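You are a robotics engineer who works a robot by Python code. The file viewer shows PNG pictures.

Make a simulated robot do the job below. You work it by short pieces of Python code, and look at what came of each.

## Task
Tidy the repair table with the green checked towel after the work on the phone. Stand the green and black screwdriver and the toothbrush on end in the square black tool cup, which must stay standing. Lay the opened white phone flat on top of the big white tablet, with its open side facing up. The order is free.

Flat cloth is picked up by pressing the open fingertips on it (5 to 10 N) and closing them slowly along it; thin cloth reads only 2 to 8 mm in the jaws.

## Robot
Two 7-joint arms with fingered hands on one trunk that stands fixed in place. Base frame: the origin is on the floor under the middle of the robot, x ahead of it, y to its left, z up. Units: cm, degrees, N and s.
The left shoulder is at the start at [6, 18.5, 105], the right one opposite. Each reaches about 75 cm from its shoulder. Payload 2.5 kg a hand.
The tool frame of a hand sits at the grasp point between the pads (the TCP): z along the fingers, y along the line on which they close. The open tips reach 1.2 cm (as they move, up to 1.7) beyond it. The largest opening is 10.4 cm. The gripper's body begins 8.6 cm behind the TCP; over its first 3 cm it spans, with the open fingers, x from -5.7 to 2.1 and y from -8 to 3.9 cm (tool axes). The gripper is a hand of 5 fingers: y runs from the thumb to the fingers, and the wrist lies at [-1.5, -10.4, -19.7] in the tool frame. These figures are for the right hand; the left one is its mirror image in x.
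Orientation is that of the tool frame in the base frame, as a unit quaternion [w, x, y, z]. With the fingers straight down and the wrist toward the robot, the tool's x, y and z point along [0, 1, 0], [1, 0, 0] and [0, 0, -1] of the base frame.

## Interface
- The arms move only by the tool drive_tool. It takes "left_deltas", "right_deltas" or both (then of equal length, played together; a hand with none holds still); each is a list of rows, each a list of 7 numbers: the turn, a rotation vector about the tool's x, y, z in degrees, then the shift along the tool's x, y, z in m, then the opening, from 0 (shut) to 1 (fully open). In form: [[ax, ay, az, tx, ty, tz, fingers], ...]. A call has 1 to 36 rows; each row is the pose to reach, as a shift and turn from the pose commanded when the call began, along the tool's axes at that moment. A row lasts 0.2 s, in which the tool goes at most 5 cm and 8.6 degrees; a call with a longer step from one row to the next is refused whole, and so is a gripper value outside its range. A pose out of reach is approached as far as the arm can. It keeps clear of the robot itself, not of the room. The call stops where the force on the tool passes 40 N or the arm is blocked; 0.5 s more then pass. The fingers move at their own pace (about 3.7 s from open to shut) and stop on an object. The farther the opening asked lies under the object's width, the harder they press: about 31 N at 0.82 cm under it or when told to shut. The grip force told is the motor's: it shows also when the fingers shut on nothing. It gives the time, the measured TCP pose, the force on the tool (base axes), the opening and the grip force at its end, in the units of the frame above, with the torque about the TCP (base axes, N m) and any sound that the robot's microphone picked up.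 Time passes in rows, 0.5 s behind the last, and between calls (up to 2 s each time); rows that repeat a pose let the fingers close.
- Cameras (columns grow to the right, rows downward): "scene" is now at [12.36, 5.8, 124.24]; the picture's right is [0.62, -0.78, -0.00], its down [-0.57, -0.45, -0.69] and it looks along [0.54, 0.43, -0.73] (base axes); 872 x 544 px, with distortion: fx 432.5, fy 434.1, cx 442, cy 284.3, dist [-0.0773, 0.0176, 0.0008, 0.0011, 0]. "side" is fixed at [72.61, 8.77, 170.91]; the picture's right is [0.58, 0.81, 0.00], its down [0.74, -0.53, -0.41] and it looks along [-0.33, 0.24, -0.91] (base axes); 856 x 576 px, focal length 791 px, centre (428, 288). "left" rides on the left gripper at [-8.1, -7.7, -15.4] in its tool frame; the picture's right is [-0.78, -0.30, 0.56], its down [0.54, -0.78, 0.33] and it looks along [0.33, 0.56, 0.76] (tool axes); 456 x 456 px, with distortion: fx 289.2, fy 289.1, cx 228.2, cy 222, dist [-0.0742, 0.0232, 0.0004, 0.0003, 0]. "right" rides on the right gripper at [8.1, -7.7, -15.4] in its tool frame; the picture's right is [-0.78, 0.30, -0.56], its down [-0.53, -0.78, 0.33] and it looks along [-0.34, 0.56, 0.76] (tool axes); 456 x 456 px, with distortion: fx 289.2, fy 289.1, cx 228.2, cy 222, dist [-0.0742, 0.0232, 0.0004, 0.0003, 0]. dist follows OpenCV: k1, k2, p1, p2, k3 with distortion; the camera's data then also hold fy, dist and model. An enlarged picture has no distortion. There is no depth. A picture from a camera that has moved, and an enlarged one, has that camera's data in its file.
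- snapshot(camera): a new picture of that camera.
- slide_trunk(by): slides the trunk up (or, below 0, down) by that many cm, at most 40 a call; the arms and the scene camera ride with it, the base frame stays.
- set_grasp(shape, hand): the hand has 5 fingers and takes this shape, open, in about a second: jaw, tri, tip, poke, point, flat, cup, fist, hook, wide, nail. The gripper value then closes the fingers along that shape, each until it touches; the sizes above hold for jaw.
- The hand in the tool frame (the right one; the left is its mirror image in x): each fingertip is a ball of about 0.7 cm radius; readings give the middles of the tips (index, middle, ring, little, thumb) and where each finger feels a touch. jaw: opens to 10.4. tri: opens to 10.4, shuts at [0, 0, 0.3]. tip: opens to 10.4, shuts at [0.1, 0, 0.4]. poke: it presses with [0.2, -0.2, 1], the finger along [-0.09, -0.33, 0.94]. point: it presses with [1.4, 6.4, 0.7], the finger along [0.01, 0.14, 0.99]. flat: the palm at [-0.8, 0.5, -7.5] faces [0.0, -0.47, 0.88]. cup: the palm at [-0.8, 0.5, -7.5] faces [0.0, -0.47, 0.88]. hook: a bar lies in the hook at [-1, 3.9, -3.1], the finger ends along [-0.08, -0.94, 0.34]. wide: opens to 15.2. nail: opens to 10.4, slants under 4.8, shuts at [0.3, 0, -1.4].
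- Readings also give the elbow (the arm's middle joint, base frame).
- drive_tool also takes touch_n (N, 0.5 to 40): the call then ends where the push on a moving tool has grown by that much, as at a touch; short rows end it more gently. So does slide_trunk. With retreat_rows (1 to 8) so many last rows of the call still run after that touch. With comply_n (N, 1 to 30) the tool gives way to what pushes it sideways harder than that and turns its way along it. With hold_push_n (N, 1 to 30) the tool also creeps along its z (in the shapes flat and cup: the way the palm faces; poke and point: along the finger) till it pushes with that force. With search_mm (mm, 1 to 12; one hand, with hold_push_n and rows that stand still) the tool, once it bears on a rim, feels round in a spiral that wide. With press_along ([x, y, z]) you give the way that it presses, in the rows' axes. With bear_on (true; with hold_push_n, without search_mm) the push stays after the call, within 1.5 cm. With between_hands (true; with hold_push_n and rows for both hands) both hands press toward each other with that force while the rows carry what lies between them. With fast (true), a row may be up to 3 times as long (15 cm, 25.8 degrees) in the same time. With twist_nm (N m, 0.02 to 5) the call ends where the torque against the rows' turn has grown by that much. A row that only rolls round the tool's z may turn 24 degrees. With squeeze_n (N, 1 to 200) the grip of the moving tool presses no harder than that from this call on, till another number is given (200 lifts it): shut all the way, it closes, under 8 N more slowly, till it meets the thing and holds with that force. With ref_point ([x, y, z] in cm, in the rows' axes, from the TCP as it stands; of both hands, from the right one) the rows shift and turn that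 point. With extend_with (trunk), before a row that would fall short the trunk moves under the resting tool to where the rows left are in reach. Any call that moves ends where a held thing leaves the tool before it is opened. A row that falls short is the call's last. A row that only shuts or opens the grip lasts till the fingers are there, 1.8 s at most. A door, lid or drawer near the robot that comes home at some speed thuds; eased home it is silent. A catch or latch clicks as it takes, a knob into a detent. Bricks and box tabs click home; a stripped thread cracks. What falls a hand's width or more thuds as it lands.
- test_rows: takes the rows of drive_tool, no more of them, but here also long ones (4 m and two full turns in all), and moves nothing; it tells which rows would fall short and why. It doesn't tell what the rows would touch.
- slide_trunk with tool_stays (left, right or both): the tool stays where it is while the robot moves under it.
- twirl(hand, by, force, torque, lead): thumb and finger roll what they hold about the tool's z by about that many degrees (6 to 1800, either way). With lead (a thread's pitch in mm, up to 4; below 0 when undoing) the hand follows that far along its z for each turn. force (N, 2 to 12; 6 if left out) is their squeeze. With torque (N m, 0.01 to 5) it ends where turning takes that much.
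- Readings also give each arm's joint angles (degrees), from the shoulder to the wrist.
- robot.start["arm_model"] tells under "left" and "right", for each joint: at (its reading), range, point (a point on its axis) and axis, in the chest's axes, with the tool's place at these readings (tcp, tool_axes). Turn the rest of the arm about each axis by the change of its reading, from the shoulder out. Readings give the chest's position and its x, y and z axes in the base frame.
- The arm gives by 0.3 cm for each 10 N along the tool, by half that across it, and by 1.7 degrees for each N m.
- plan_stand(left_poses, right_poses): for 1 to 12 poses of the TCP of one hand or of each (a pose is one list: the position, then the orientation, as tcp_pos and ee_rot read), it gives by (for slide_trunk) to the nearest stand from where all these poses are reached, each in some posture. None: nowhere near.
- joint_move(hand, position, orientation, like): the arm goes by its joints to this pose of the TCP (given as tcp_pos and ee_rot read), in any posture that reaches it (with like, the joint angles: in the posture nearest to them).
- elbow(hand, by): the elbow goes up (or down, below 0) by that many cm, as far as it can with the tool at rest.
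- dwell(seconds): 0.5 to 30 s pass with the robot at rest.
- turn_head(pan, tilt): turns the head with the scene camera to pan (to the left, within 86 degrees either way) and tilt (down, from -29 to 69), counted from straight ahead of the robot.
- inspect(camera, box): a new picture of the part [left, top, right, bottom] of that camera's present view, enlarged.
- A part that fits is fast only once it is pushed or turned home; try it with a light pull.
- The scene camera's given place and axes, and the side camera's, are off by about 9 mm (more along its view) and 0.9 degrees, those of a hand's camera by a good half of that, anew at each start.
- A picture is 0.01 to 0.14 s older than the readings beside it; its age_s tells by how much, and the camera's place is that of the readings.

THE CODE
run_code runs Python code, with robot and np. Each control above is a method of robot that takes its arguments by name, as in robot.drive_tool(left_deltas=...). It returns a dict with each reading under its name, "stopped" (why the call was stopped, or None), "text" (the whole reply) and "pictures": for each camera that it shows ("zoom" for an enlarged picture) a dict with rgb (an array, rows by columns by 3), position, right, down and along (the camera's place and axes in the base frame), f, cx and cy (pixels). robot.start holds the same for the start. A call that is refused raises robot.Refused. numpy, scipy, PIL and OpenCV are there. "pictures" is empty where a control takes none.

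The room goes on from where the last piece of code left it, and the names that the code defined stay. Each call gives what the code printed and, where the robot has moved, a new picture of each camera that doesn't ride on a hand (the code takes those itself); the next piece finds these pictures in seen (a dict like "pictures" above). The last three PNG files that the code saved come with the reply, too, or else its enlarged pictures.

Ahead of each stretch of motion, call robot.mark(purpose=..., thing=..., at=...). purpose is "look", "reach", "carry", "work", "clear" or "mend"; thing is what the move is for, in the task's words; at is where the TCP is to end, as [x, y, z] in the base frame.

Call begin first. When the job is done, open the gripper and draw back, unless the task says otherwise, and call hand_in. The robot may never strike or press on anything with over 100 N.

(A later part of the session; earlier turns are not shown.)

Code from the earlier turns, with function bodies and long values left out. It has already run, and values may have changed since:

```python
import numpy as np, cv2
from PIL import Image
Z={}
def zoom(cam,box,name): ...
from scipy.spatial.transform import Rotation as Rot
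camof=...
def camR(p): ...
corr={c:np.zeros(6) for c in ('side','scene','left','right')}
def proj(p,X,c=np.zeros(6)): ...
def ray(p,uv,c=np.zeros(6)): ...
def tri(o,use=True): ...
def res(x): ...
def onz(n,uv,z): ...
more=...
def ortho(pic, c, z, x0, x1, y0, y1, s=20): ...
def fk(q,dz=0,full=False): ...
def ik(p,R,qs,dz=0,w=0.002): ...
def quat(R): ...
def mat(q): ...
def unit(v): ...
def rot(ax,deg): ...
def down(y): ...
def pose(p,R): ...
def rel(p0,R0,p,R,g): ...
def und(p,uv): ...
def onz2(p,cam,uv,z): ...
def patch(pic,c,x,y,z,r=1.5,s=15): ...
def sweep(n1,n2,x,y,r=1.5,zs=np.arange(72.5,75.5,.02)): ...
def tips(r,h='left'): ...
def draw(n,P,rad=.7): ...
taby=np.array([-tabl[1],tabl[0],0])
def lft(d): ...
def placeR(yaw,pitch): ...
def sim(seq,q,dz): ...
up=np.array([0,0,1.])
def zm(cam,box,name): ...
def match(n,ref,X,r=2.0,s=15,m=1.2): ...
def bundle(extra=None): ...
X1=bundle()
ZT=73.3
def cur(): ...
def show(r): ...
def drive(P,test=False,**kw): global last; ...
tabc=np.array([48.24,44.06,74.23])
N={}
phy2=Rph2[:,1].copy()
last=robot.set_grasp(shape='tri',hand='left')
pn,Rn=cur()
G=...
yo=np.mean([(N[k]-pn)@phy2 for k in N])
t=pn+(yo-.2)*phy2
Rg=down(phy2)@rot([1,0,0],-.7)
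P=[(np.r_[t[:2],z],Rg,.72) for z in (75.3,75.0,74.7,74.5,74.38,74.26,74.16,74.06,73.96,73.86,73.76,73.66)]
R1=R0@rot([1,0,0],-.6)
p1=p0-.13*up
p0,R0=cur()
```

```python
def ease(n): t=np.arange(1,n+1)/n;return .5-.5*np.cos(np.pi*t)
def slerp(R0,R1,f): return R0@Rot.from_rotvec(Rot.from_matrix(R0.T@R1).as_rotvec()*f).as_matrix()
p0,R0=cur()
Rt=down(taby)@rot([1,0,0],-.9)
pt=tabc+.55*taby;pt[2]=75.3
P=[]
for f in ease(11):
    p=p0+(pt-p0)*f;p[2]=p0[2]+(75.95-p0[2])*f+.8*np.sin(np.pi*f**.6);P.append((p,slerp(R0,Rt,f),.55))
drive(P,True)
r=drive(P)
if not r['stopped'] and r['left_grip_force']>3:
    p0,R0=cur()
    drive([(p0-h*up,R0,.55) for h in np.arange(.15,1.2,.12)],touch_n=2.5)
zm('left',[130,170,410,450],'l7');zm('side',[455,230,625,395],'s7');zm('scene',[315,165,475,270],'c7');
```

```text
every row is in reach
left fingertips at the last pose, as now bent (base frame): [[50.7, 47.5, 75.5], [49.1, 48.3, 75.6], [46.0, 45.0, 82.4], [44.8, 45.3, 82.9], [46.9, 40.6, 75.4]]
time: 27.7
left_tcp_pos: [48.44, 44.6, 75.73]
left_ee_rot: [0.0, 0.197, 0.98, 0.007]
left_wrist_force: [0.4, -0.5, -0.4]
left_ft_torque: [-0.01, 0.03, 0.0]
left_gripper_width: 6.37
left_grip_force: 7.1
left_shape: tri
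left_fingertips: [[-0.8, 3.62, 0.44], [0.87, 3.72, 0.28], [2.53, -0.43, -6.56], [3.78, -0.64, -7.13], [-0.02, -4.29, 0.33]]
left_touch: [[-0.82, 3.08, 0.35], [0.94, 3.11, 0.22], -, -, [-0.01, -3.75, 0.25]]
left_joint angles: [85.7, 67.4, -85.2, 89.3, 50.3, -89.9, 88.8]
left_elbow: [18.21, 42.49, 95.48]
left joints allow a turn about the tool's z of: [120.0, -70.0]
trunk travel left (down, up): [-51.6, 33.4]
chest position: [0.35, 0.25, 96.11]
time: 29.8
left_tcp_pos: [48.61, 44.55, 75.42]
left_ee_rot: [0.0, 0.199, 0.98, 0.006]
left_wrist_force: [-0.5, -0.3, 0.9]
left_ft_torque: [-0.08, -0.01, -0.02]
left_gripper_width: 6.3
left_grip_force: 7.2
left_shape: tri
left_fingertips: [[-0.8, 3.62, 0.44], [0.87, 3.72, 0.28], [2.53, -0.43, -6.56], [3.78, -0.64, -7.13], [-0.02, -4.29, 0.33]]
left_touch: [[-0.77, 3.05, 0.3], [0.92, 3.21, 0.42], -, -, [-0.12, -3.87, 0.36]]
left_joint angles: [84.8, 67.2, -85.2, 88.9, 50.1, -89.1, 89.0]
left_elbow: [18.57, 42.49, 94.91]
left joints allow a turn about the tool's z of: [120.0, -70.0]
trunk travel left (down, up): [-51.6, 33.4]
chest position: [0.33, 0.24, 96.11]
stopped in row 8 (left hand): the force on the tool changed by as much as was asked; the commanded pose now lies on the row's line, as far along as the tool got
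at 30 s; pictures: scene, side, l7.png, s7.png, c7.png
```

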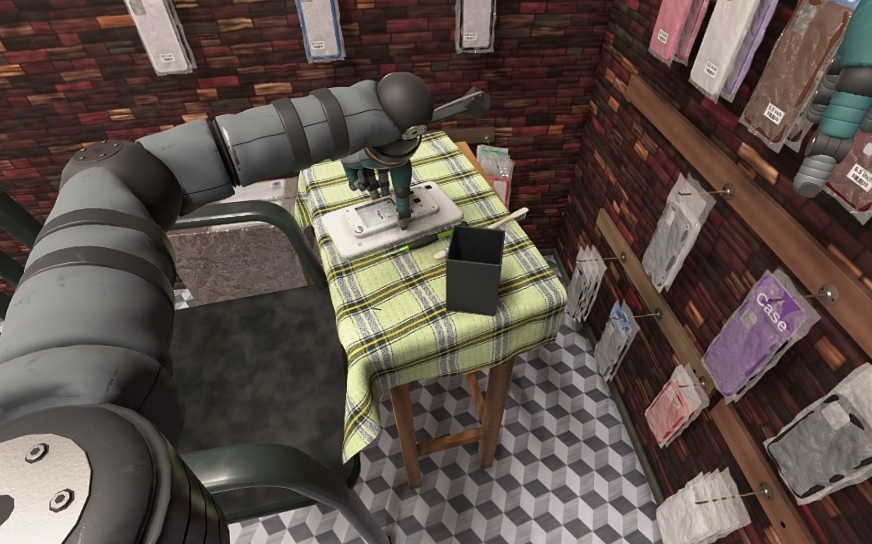

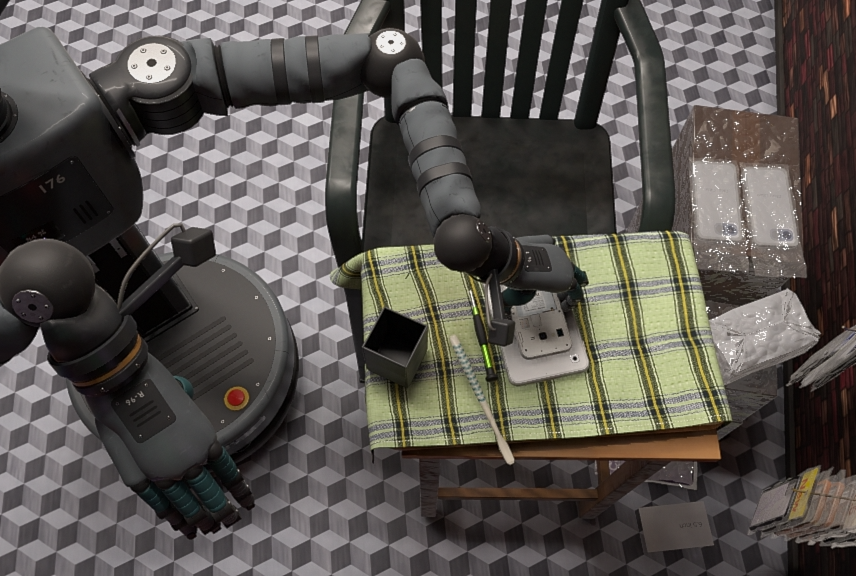

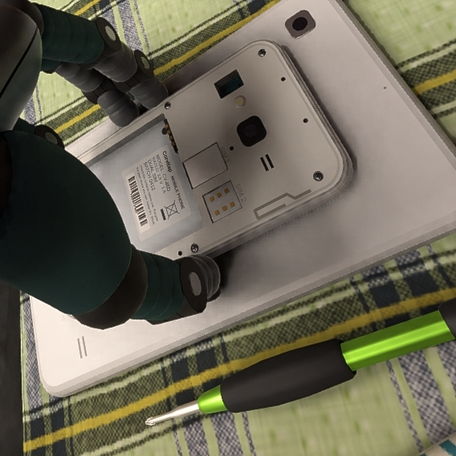

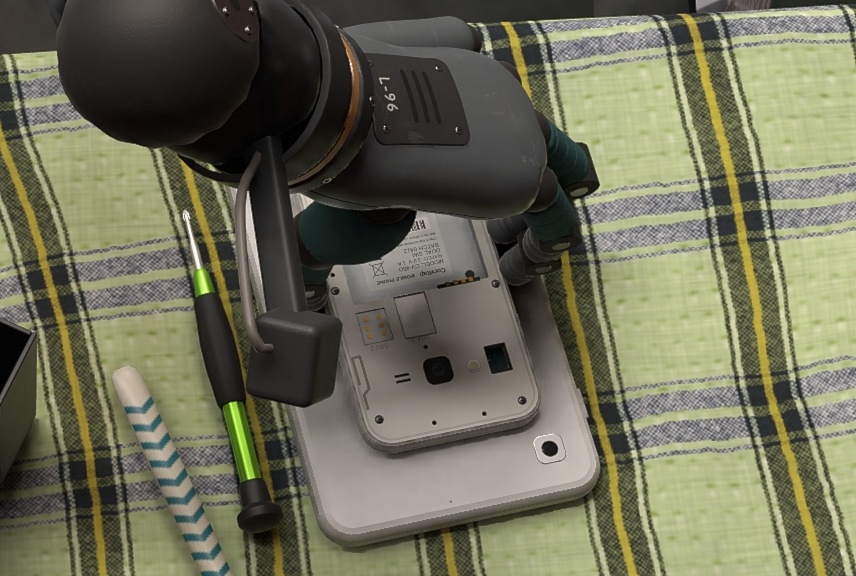

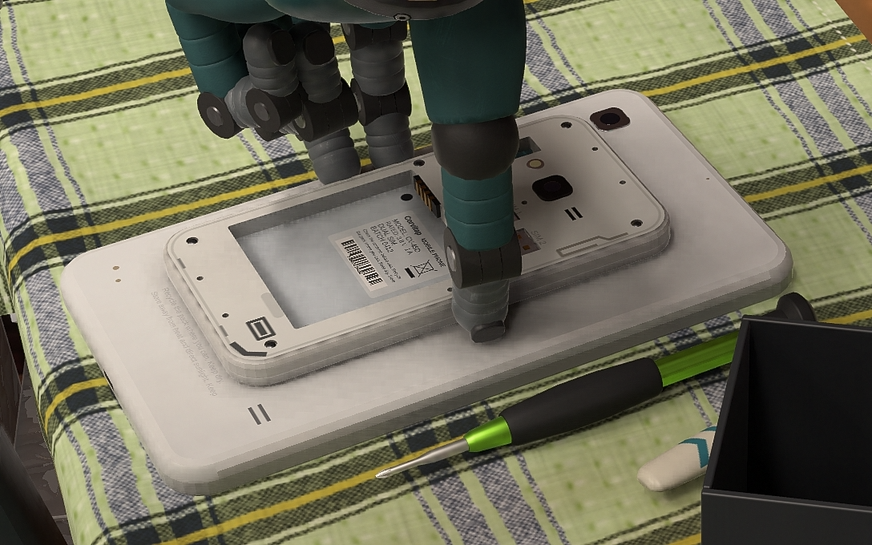

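```python
M={k:tri(o)[0] for k,o in more.items()}
for k in M: print(k,M[k])
tb0=M['tbend'].copy();tbd=unit(np.r_[(M['tbhead']-tb0)[:2],0])
sd0=X1['sdtip'].copy();sdd=unit(np.r_[(M['sdcap']-sd0)[:2],0])
zm('left',[256,256,456,456],'l8');zm('side',[440,325,530,470],'s8');zm('scene',[460,195,535,245],'c8')
def strip(n,o,d,z,l0=-1,l1=19,w=2.6,s=50):
    A,B=np.meshgrid(np.arange(l0,l1,1/s),np.arange(w,-w,-1/s))
    X=np.array([o[0],o[1],z])+A[...,None]*d+B[...,None]*lft(d)
    uv=proj(Z[n],X,corr[camof[n]]).astype(np.float32);im=cv2.remap(Z[n]['rgb'],uv[...,0],uv[...,1],cv2.INTER_CUBIC).copy()
    for l in range(int(l0),int(l1)):
        for k in range(-2,3): cv2.circle(im,(int((l-l0)*s),int((w-k)*s)),2,(255,0,0),-1)
        cv2.putText(im,str(l),(int((l-l0)*s)-5,14),0,.5,(255,0,0),1)
    return im
Image.fromarray(np.vstack([strip(n,tb0,tbd,ZT+.5) for n in ('s8','l1','c1','c8','l8')])).save('st1.png')
Image.fromarray(np.vstack([strip(n,sd0,sdd,ZT+.6,l1=15,w=3) for n in ('s3','l8','c3','c7')])).save('st2.png')
```

```text
sdcap [52.77 33.99 74.07]
sdg2a [48.66 35.91 74.  ]
sdg2b [51.47 34.61 74.03]
tbend [45.12 33.48 73.97]
tbhead [62.73 29.42 73.38]
tbneck [59.31 30.27 73.52]
tbstripe [54.37 31.22 73.87]
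cupbA [39.39 27.02 73.09]
cupbC [47.16 24.71 73.12]
at 30 s; pictures: c8.png, st1.png, st2.png
```

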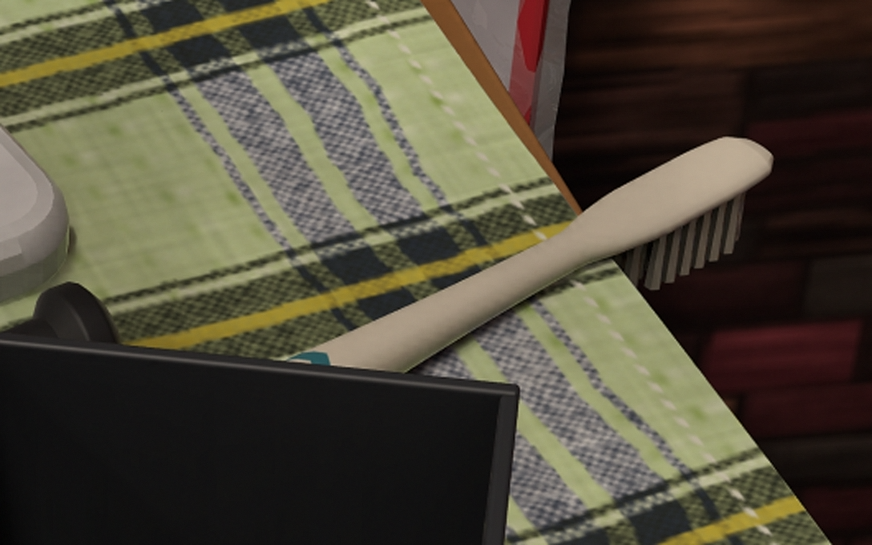

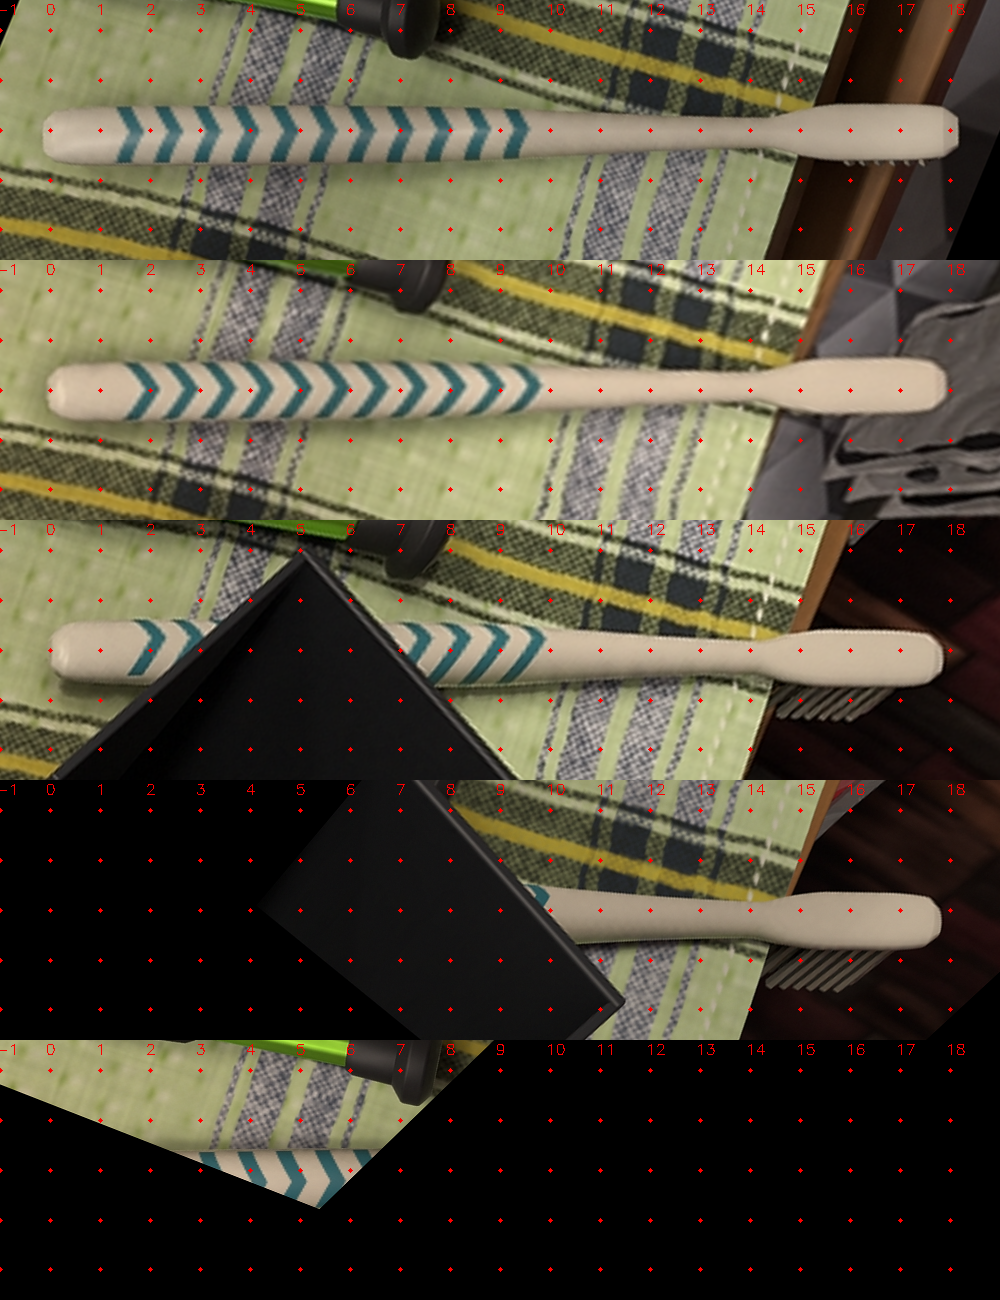

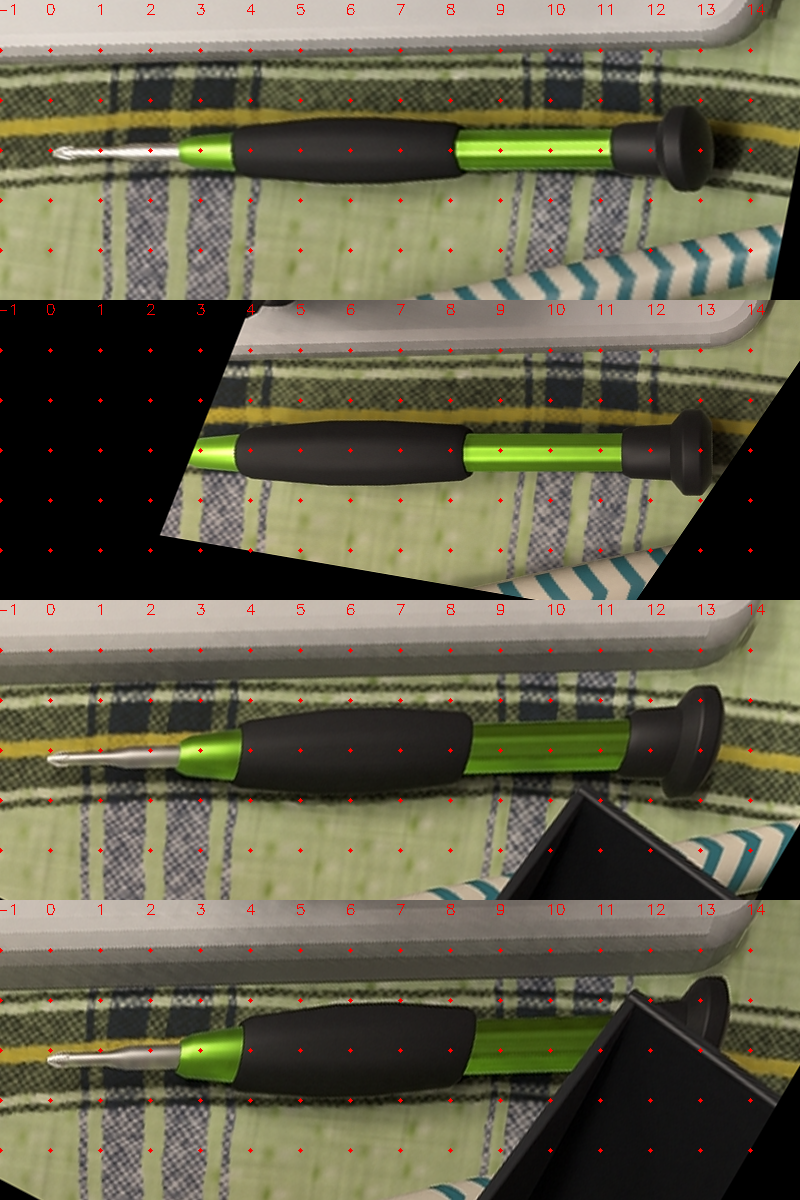

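```python
p0,R0=cur()
robot.mark(purpose='clear',thing='opened white phone',at=[float(v) for v in p0+2.5*up])
drive([(p0+h*up,R0,g) for h,g in ((.03,.66),(.08,.74),(.15,.76),(.4,.76),(1.2,.76),(2.5,.76))])
LTB=10.1
ptb=tb0+LTB*tbd-.15*lft(tbd);ptb[2]=74.2
Rtb=rot(lft(tbd),1.5)@down(lft(tbd))@rot([1,0,0],-1.5)
robot.mark(purpose='reach',thing='toothbrush',at=[float(v) for v in ptb])
p0,R0=cur();t=ptb+1.8*up;P=[]
for i,f in enumerate(ease(12)):
    p=p0+(t-p0)*f;p[2]+=1.5*np.sin(np.pi*(i+1)/12);P.append((p,slerp(R0,Rtb,f),max(.18,.76-.07*(i+1))))
drive(P,True);drive(P)
zm('left',[170,210,330,370],'l9');zm('side',[440,350,560,470],'s9');zm('scene',[440,185,535,250],'c9');
```

```text
time: 32.0
left_tcp_pos: [48.49, 44.61, 77.76]
left_ee_rot: [0.0, 0.199, 0.98, 0.007]
left_wrist_force: [-0.1, 0.0, 0.7]
left_ft_torque: [-0.01, -0.02, 0.02]
left_gripper_width: 7.77
left_grip_force: 0.0
left_shape: tri
left_fingertips: [[-0.9, 4.64, 0.43], [0.88, 4.7, 0.45], [2.47, -0.7, -5.51], [3.59, -0.83, -6.18], [-0.02, -4.83, 0.35]]
left_joint angles: [87.4, 67.3, -83.4, 89.1, 50.9, -92.5, 86.5]
left_elbow: [18.22, 42.55, 95.51]
left joints allow a turn about the tool's z of: [120.0, -70.0]
trunk travel left (down, up): [-51.6, 33.4]
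chest position: [0.33, 0.24, 96.11]
every row is in reach
left fingertips at the last pose, as now bent (base frame): [[56.9, 35.3, 75.7], [55.2, 35.8, 75.7], [52.5, 30.7, 81.5], [51.4, 30.8, 82.2], [53.9, 26.3, 75.5]]
time: 34.8
left_tcp_pos: [55.04, 30.97, 76.0]
left_ee_rot: [-0.009, 0.113, 0.993, 0.014]
left_wrist_force: [-0.1, 0.1, 0.4]
left_ft_torque: [0.01, 0.01, -0.01]
left_gripper_width: 1.97
left_grip_force: 0.0
left_shape: tri
left_fingertips: [[-0.87, 1.57, 0.37], [0.9, 1.58, 0.4], [2.47, -0.7, -5.51], [3.75, -0.77, -6.16], [-0.07, -1.67, 0.27]]
left_joint angles: [86.1, 36.7, -84.0, 70.9, 49.0, -105.6, 104.6]
left_elbow: [28.54, 33.09, 94.51]
left joints allow a turn about the tool's z of: [150.0, -30.0]
trunk travel left (down, up): [-51.6, 33.4]
chest position: [0.42, 0.07, 96.1]
at 35 s; pictures: scene, side, l9.png, s9.png, c9.png
```

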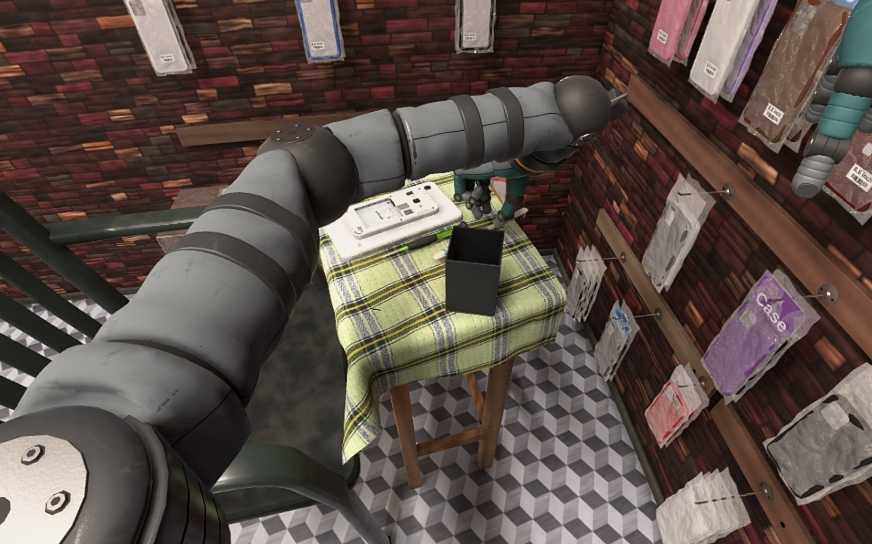

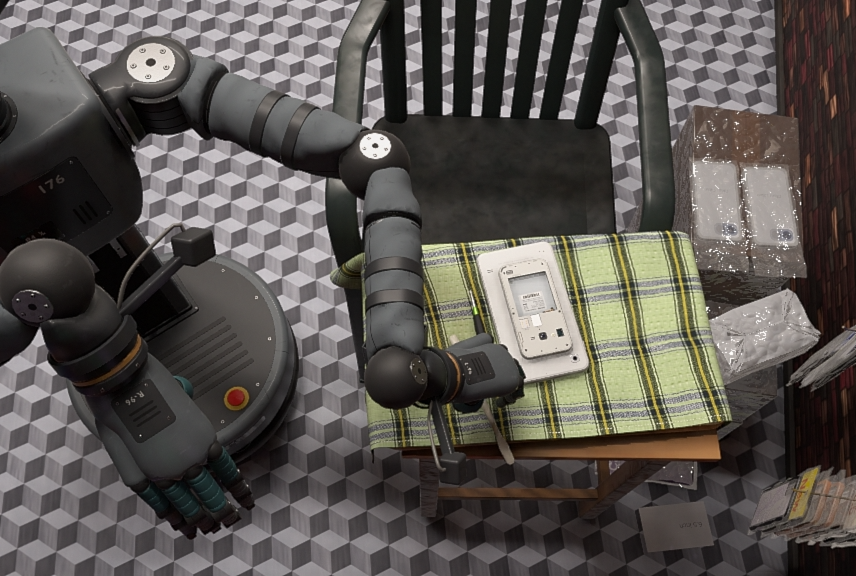

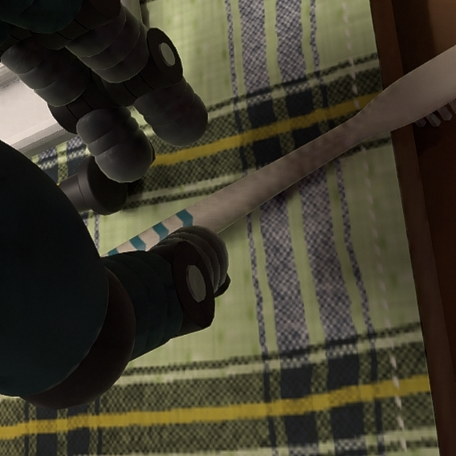

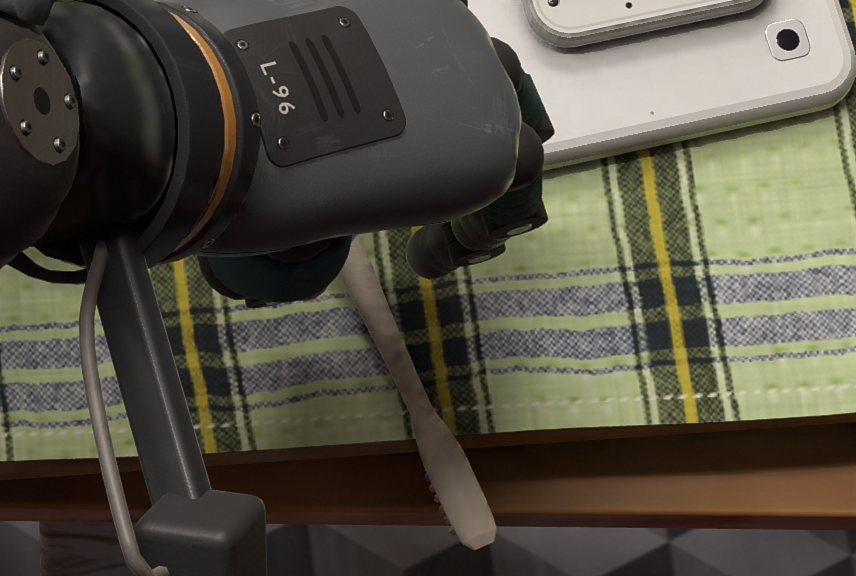

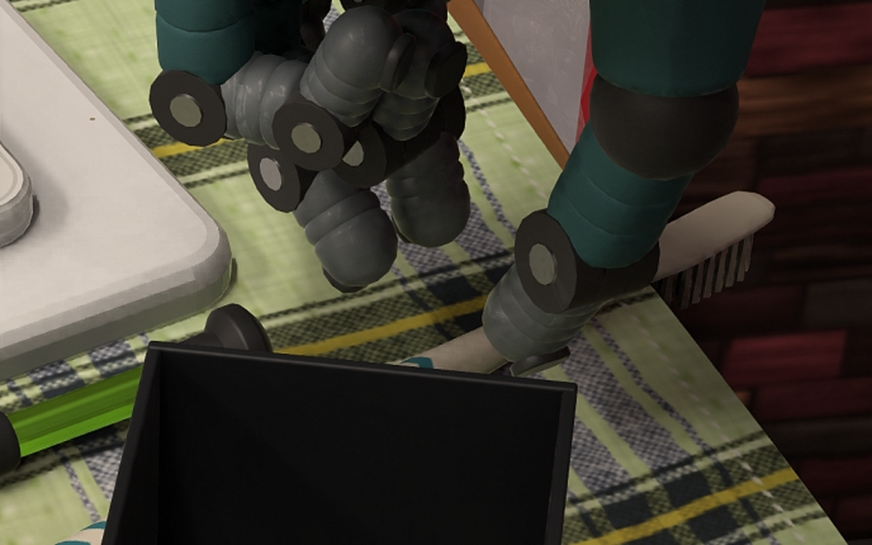

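```python
def draw2(n,sets,sc=1):
    z=Z[n];im=cv2.resize(z['rgb'],None,fx=sc,fy=sc,interpolation=cv2.INTER_CUBIC);im=(255*(im/255.)**.7).astype(np.uint8);c=corr[camof[n]]
    for P,rad,col in sets:
        for p in P:
            uv=(proj(z,p,c)+.5)*sc-.5;r=sc*rad*z['f']/((p-z['position'])@z['along'])
            cv2.circle(im,tuple(int(round(v)) for v in uv),max(int(r),1),col,1)
    Image.fromarray(im).save(n+'_d.png')
line=[np.r_[(tb0+l*tbd)[:2],z] for l,z in ((8,73.7),(9,73.67),(10,73.64),(11,73.6),(12,73.56),(13,73.53),(14,73.5))]
for n,sc in (('l9',2),('s9',1),('c9',1)):
    draw2(n,[(tips(last),.7,(255,0,0)),(tips(last)[[0,1,4]]-1.8*up,.7,(0,0,255)),(line,.08,(255,0,255))],sc)
pn,Rn=cur();print((np.array(line)-(pn-1.8*up))@Rn)
```

```text
[[ 2.22  0.2   0.55]
 [ 1.22  0.2   0.56]
 [ 0.22  0.2   0.57]
 [-0.78  0.2   0.59]
 [-1.79  0.2   0.61]
 [-2.79  0.2   0.62]
 [-3.79  0.2   0.63]]
at 35 s; pictures: l9_d.png, s9_d.png, c9_d.png
```

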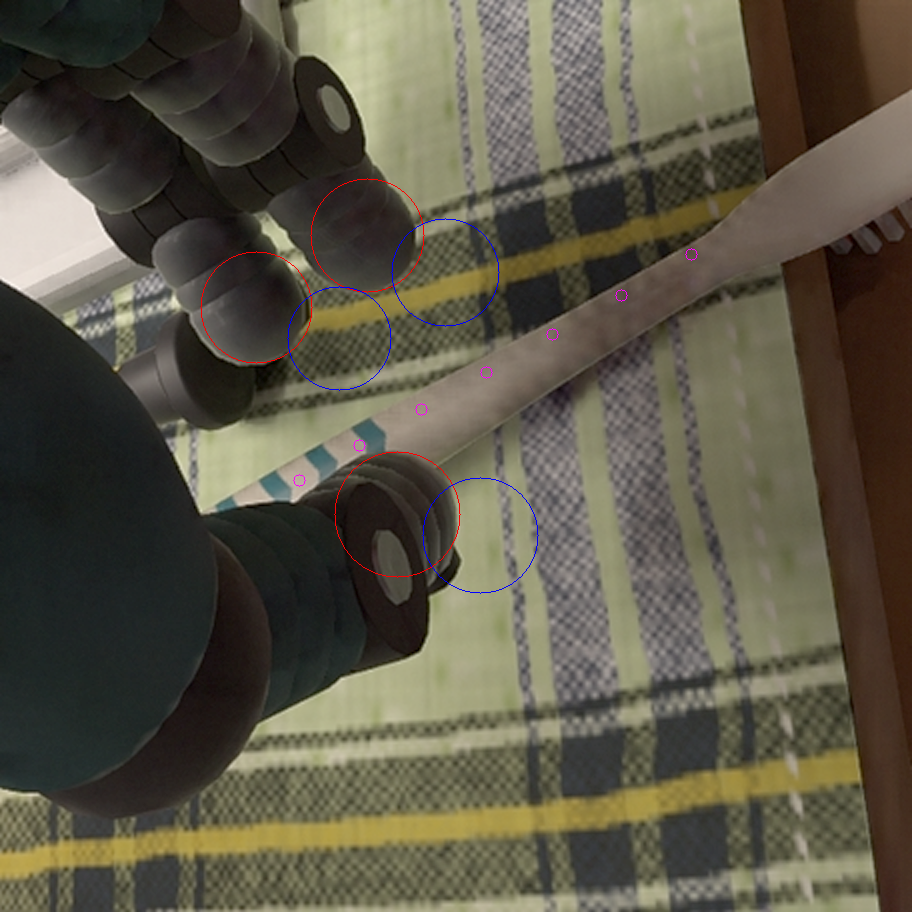

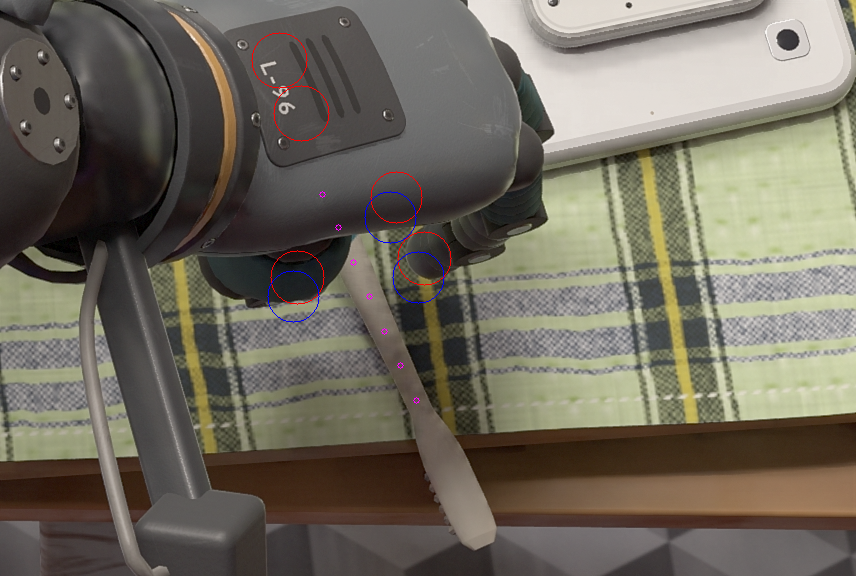

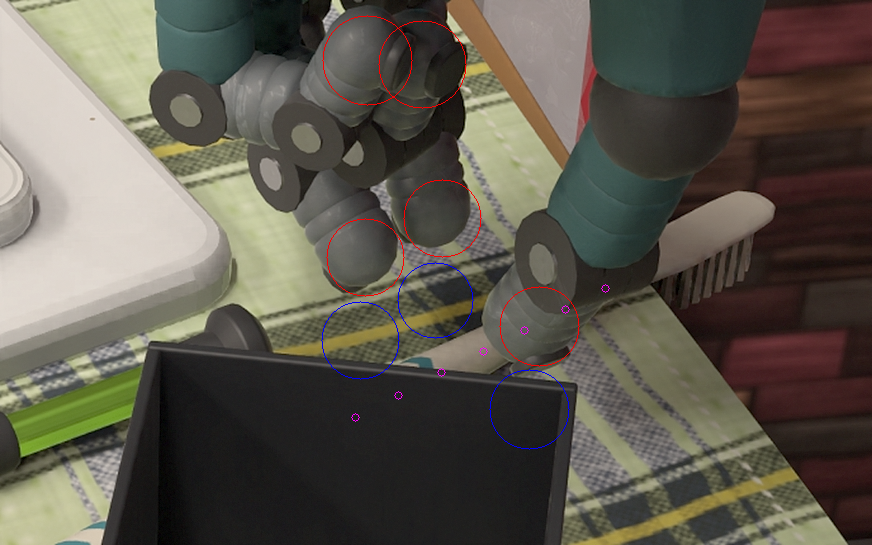

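```python
p0,R0=cur();t=p0-.25*tbd+.05*lft(tbd)
P=[(np.r_[t[:2],z],R0,.145) for z in (75.6,75.15,74.75,74.5,74.38,74.28,74.18,74.08,73.98,73.88,73.78)]
r=drive(P,touch_n=2.0)
p0,R0=cur()
if p0[2]<74.4:
    drive([(p0,R0,0)]*5,squeeze_n=7)
zm('left',[170,210,330,370],'l9');zm('side',[440,350,560,470],'s9');zm('scene',[440,185,535,250],'c9');
```

```text
time: 37.0
left_tcp_pos: [54.85, 31.07, 74.24]
left_ee_rot: [-0.009, 0.114, 0.993, 0.013]
left_wrist_force: [0.5, -1.0, 2.7]
left_ft_torque: [-0.01, 0.01, 0.01]
left_gripper_width: 1.29
left_grip_force: 0.0
left_shape: tri
left_fingertips: [[-0.87, 1.33, 0.4], [0.9, 1.47, 0.35], [2.47, -0.7, -5.51], [3.61, -0.83, -6.21], [0.01, -1.66, 0.36]]
left_touch: [-, -, -, -, [-0.23, -1.91, 1.35]]
left_joint angles: [84.0, 37.0, -84.1, 71.1, 48.2, -104.0, 105.6]
left_elbow: [28.65, 33.31, 93.8]
left joints allow a turn about the tool's z of: [150.0, -40.0]
trunk travel left (down, up): [-51.7, 33.3]
chest position: [0.39, 0.05, 96.1]
stopped in row 9 (left hand): the force on the tool changed by as much as was asked; the commanded pose now lies on the row's line, as far along as the tool got
time: 38.9
left_tcp_pos: [54.81, 31.07, 74.2]
left_ee_rot: [-0.01, 0.114, 0.993, 0.014]
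left_wrist_force: [0.4, 0.4, 2.2]
left_mean force: [-0.12, -0.05, 1.73]
left_ft_torque: [0.01, -0.01, -0.02]
left_gripper_width: 0.18
left_grip_force: 5.1
left_shape: tri
left_fingertips: [[-0.89, 0.83, 0.4], [0.94, 0.76, 0.4], [2.54, -0.66, -6.19], [3.66, -0.68, -6.8], [-0.09, -1.05, 0.25]]
left_touch: [[-0.87, 0.35, 0.54], [0.9, 0.28, 0.71], -, -, [0.01, -0.42, 0.46]]
left_joint angles: [83.9, 37.1, -84.1, 71.3, 48.2, -104.1, 105.7]
left_elbow: [28.65, 33.31, 93.8]
left joints allow a turn about the tool's z of: [150.0, -40.0]
trunk travel left (down, up): [-51.7, 33.3]
chest position: [0.4, 0.06, 96.1]
at 39 s; pictures: scene, side, l9.png, s9.png, c9.png
```

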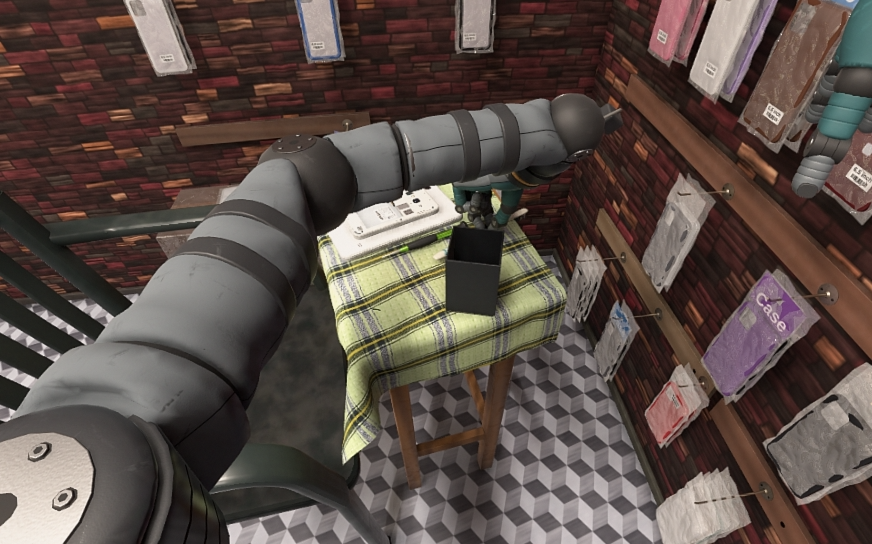

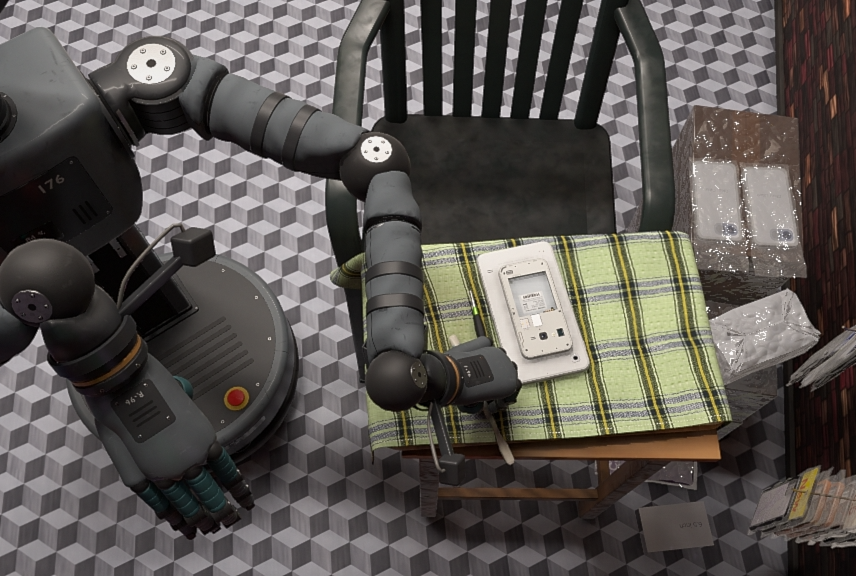

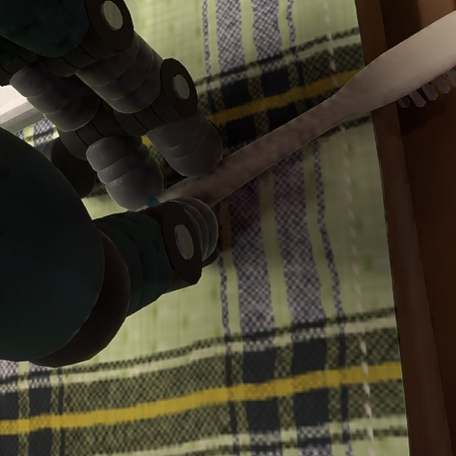

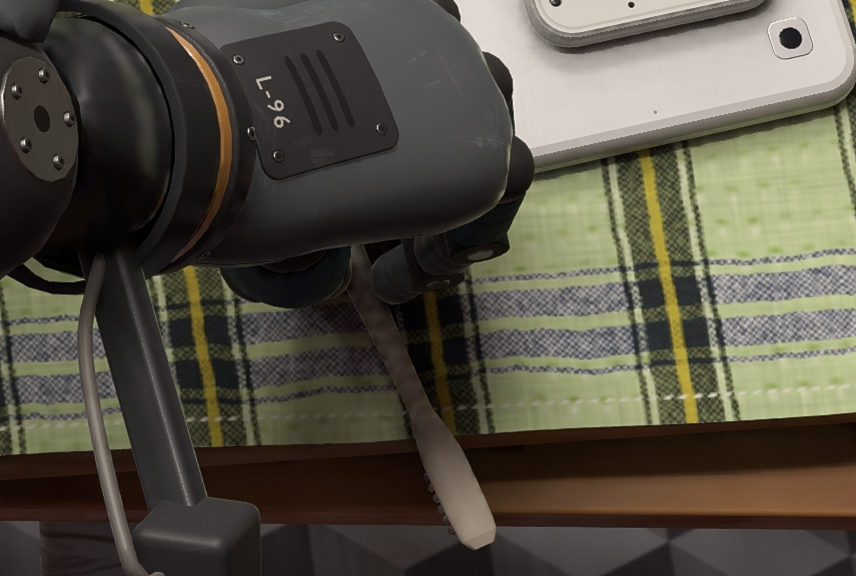

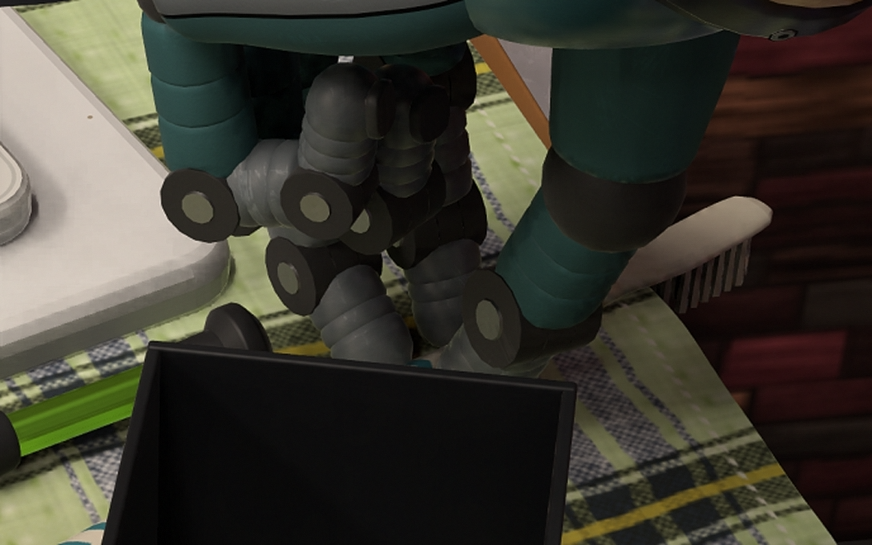

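```python
cup=np.mean([X1[k] for k in ('cupA','cupB','cupC','cupD')],0);print(cup)
robot.mark(purpose='carry',thing='toothbrush',at=[42.5,25.0,84.5])
p0,R0=cur();grip_tb=(p0.copy(),R0.copy())
drive([(p0+h*up,R0,0) for h in (.2,.5,1.0,1.6,2.2)])
zm('left',[170,210,330,370],'l10');zm('side',[420,320,560,470],'s10');zm('scene',[420,185,540,270],'c10');
```

```text
[43.3  25.71 81.75]
time: 39.9
left_tcp_pos: [54.7, 31.15, 75.95]
left_ee_rot: [-0.01, 0.112, 0.994, 0.013]
left_wrist_force: [-0.2, 0.0, 0.5]
left_ft_torque: [0.0, 0.01, 0.02]
left_gripper_width: 0.08
left_grip_force: 6.9
left_shape: tri
left_fingertips: [[-0.88, 0.48, 0.3], [0.9, 0.45, 0.3], [2.49, -0.42, -6.43], [3.66, -0.69, -6.89], [-0.02, -0.41, 0.18]]
left_joint angles: [85.6, 37.3, -83.2, 71.9, 48.6, -106.1, 104.6]
left_elbow: [28.6, 33.2, 94.62]
left joints allow a turn about the tool's z of: [150.0, -40.0]
trunk travel left (down, up): [-51.6, 33.4]
chest position: [0.41, 0.07, 96.1]
stopped in row 5 (left hand): the held thing left the tool; the commanded pose is now the measured one
at 40 s; pictures: scene, side, l10.png, s10.png, c10.png
```

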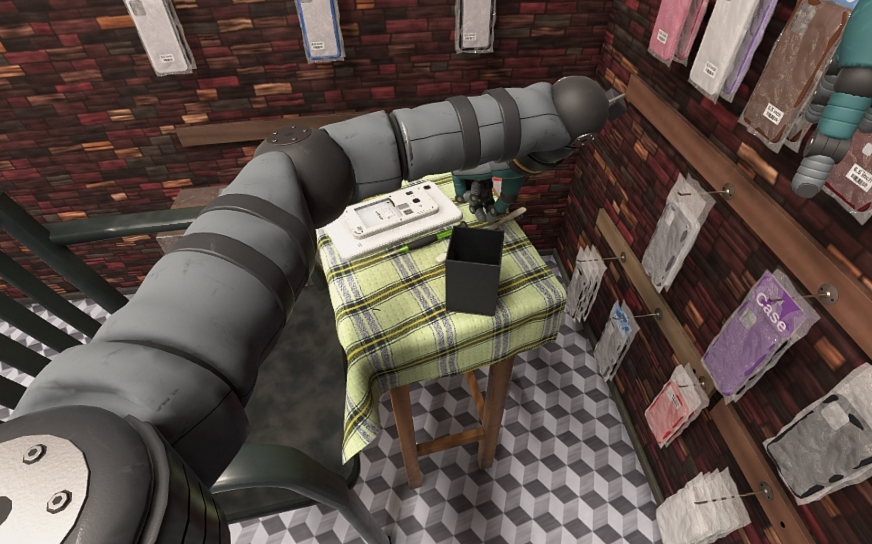

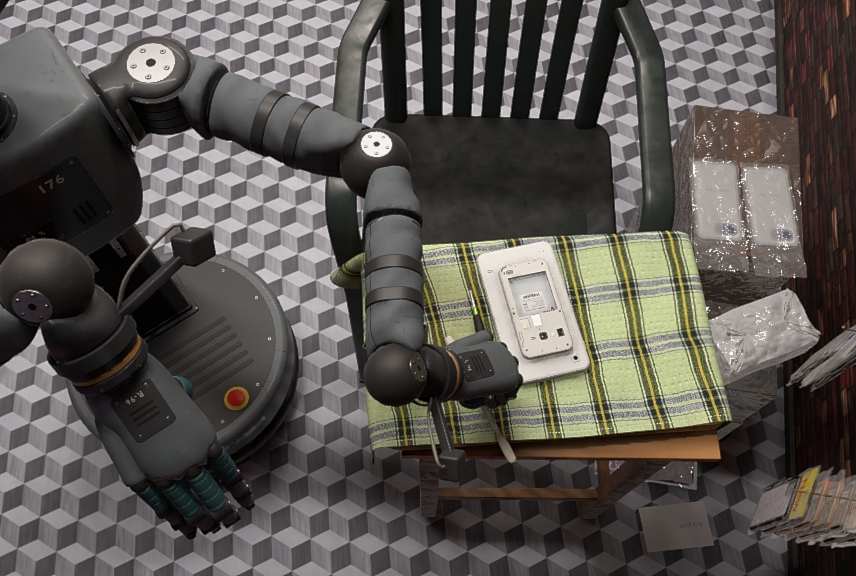

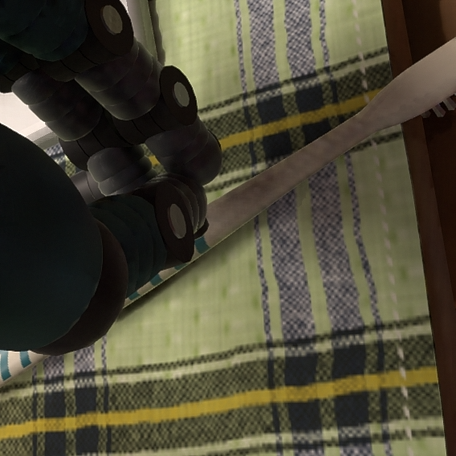

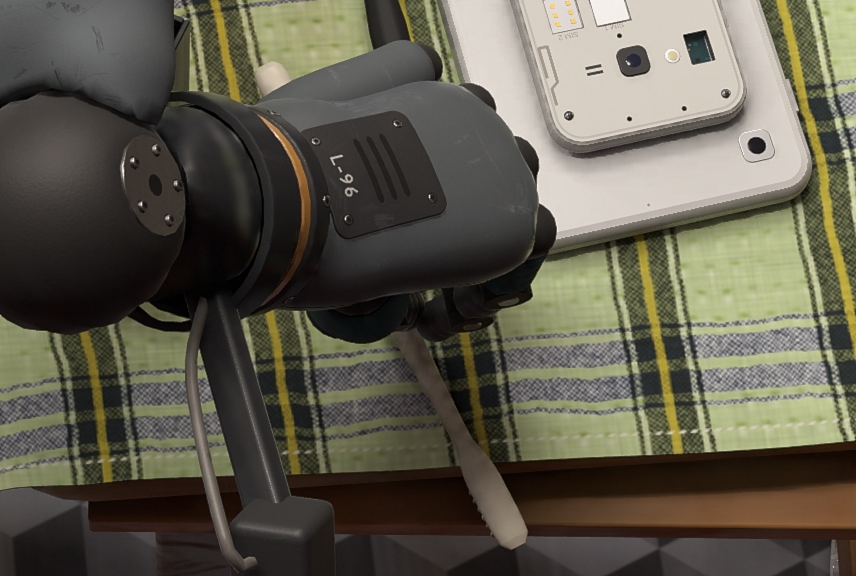

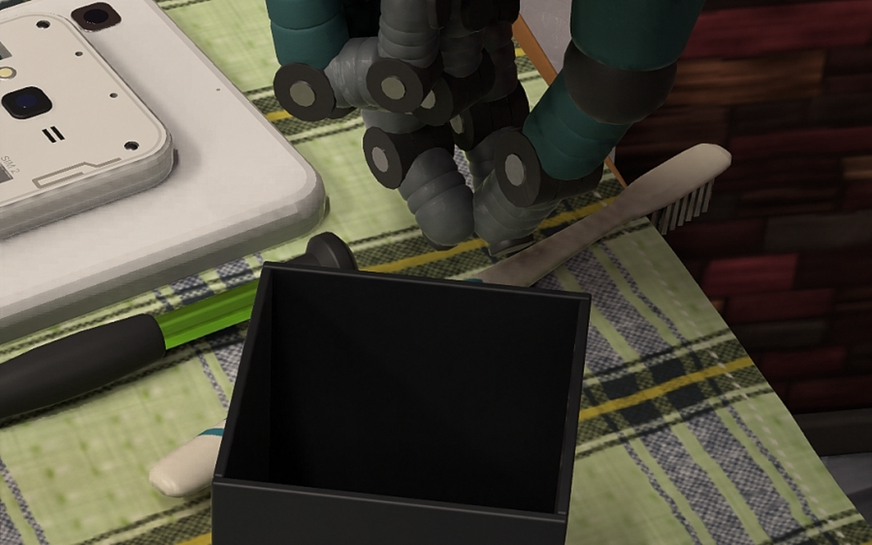

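```python
e0=tri({'s10':(268,65),'c10':(153,481)});e1=tri({'s10':(514,546),'c10':(729,153)});print(e0,e1)
tb0=e0[0].copy();tbd=unit(np.r_[(e1[0]-tb0)[:2],0]);print(tbd)
t=tb0+10.1*tbd-.1*lft(tbd);t[2]=75.6
robot.mark(purpose='mend',thing='toothbrush',at=[float(t[0]),float(t[1]),72.8])
last=robot.set_grasp(shape='nail',hand='left');show(last)
Rtb=down(lft(tbd));p0,R0=cur()
drive([(p0+(t-p0)*f,slerp(R0,Rtb,f),.2) for f in ease(14)],squeeze_n=200)
zm('left',[130,170,330,370],'l10');zm('side',[420,320,560,470],'s10');zm('scene',[430,175,535,250],'c10');
```

```text
(array([44.9 , 32.87, 74.03]), array([0.06, 0.06])) (array([62.7 , 29.59, 73.48]), array([0.04, 0.04]))
[ 0.98 -0.18  0.  ]
time: 40.8
left_tcp_pos: [54.72, 31.12, 75.93]
left_ee_rot: [-0.01, 0.113, 0.993, 0.013]
left_wrist_force: [-0.7, 0.6, -1.1]
left_ft_torque: [-0.01, 0.0, -0.02]
left_gripper_width: 9.48
left_grip_force: 0.0
left_shape: nail
left_fingertips: [[-0.13, 5.54, 0.32], [0.89, -0.48, -4.41], [2.5, -0.65, -5.99], [3.55, -0.89, -6.42], [-0.02, -5.72, 0.21]]
left_joint angles: [85.6, 37.3, -83.3, 71.9, 48.6, -106.1, 104.6]
left_elbow: [28.6, 33.2, 94.62]
trunk travel left (down, up): [-51.6, 33.4]
chest position: [0.41, 0.07, 96.1]
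time: 45.5
left_tcp_pos: [54.82, 31.04, 75.58]
left_ee_rot: [-0.002, 0.091, 0.996, 0.001]
left_wrist_force: [0.1, 0.2, -0.4]
left_ft_torque: [0.01, 0.0, -0.02]
left_gripper_width: 2.1
left_grip_force: 0.1
left_shape: nail
left_fingertips: [[-0.13, 1.79, -1.42], [0.9, -0.49, -4.68], [2.5, -0.73, -5.57], [3.62, -0.84, -6.26], [-0.22, -1.8, -1.5]]
left_joint angles: [85.0, 36.9, -82.2, 70.6, 49.2, -106.2, 106.6]
left_elbow: [28.67, 33.3, 94.27]
left joints allow a turn about the tool's z of: [150.0, -30.0]
trunk travel left (down, up): [-51.6, 33.4]
chest position: [0.41, 0.07, 96.1]
at 45 s; pictures: scene, side, l10.png, s10.png, c10.png
```

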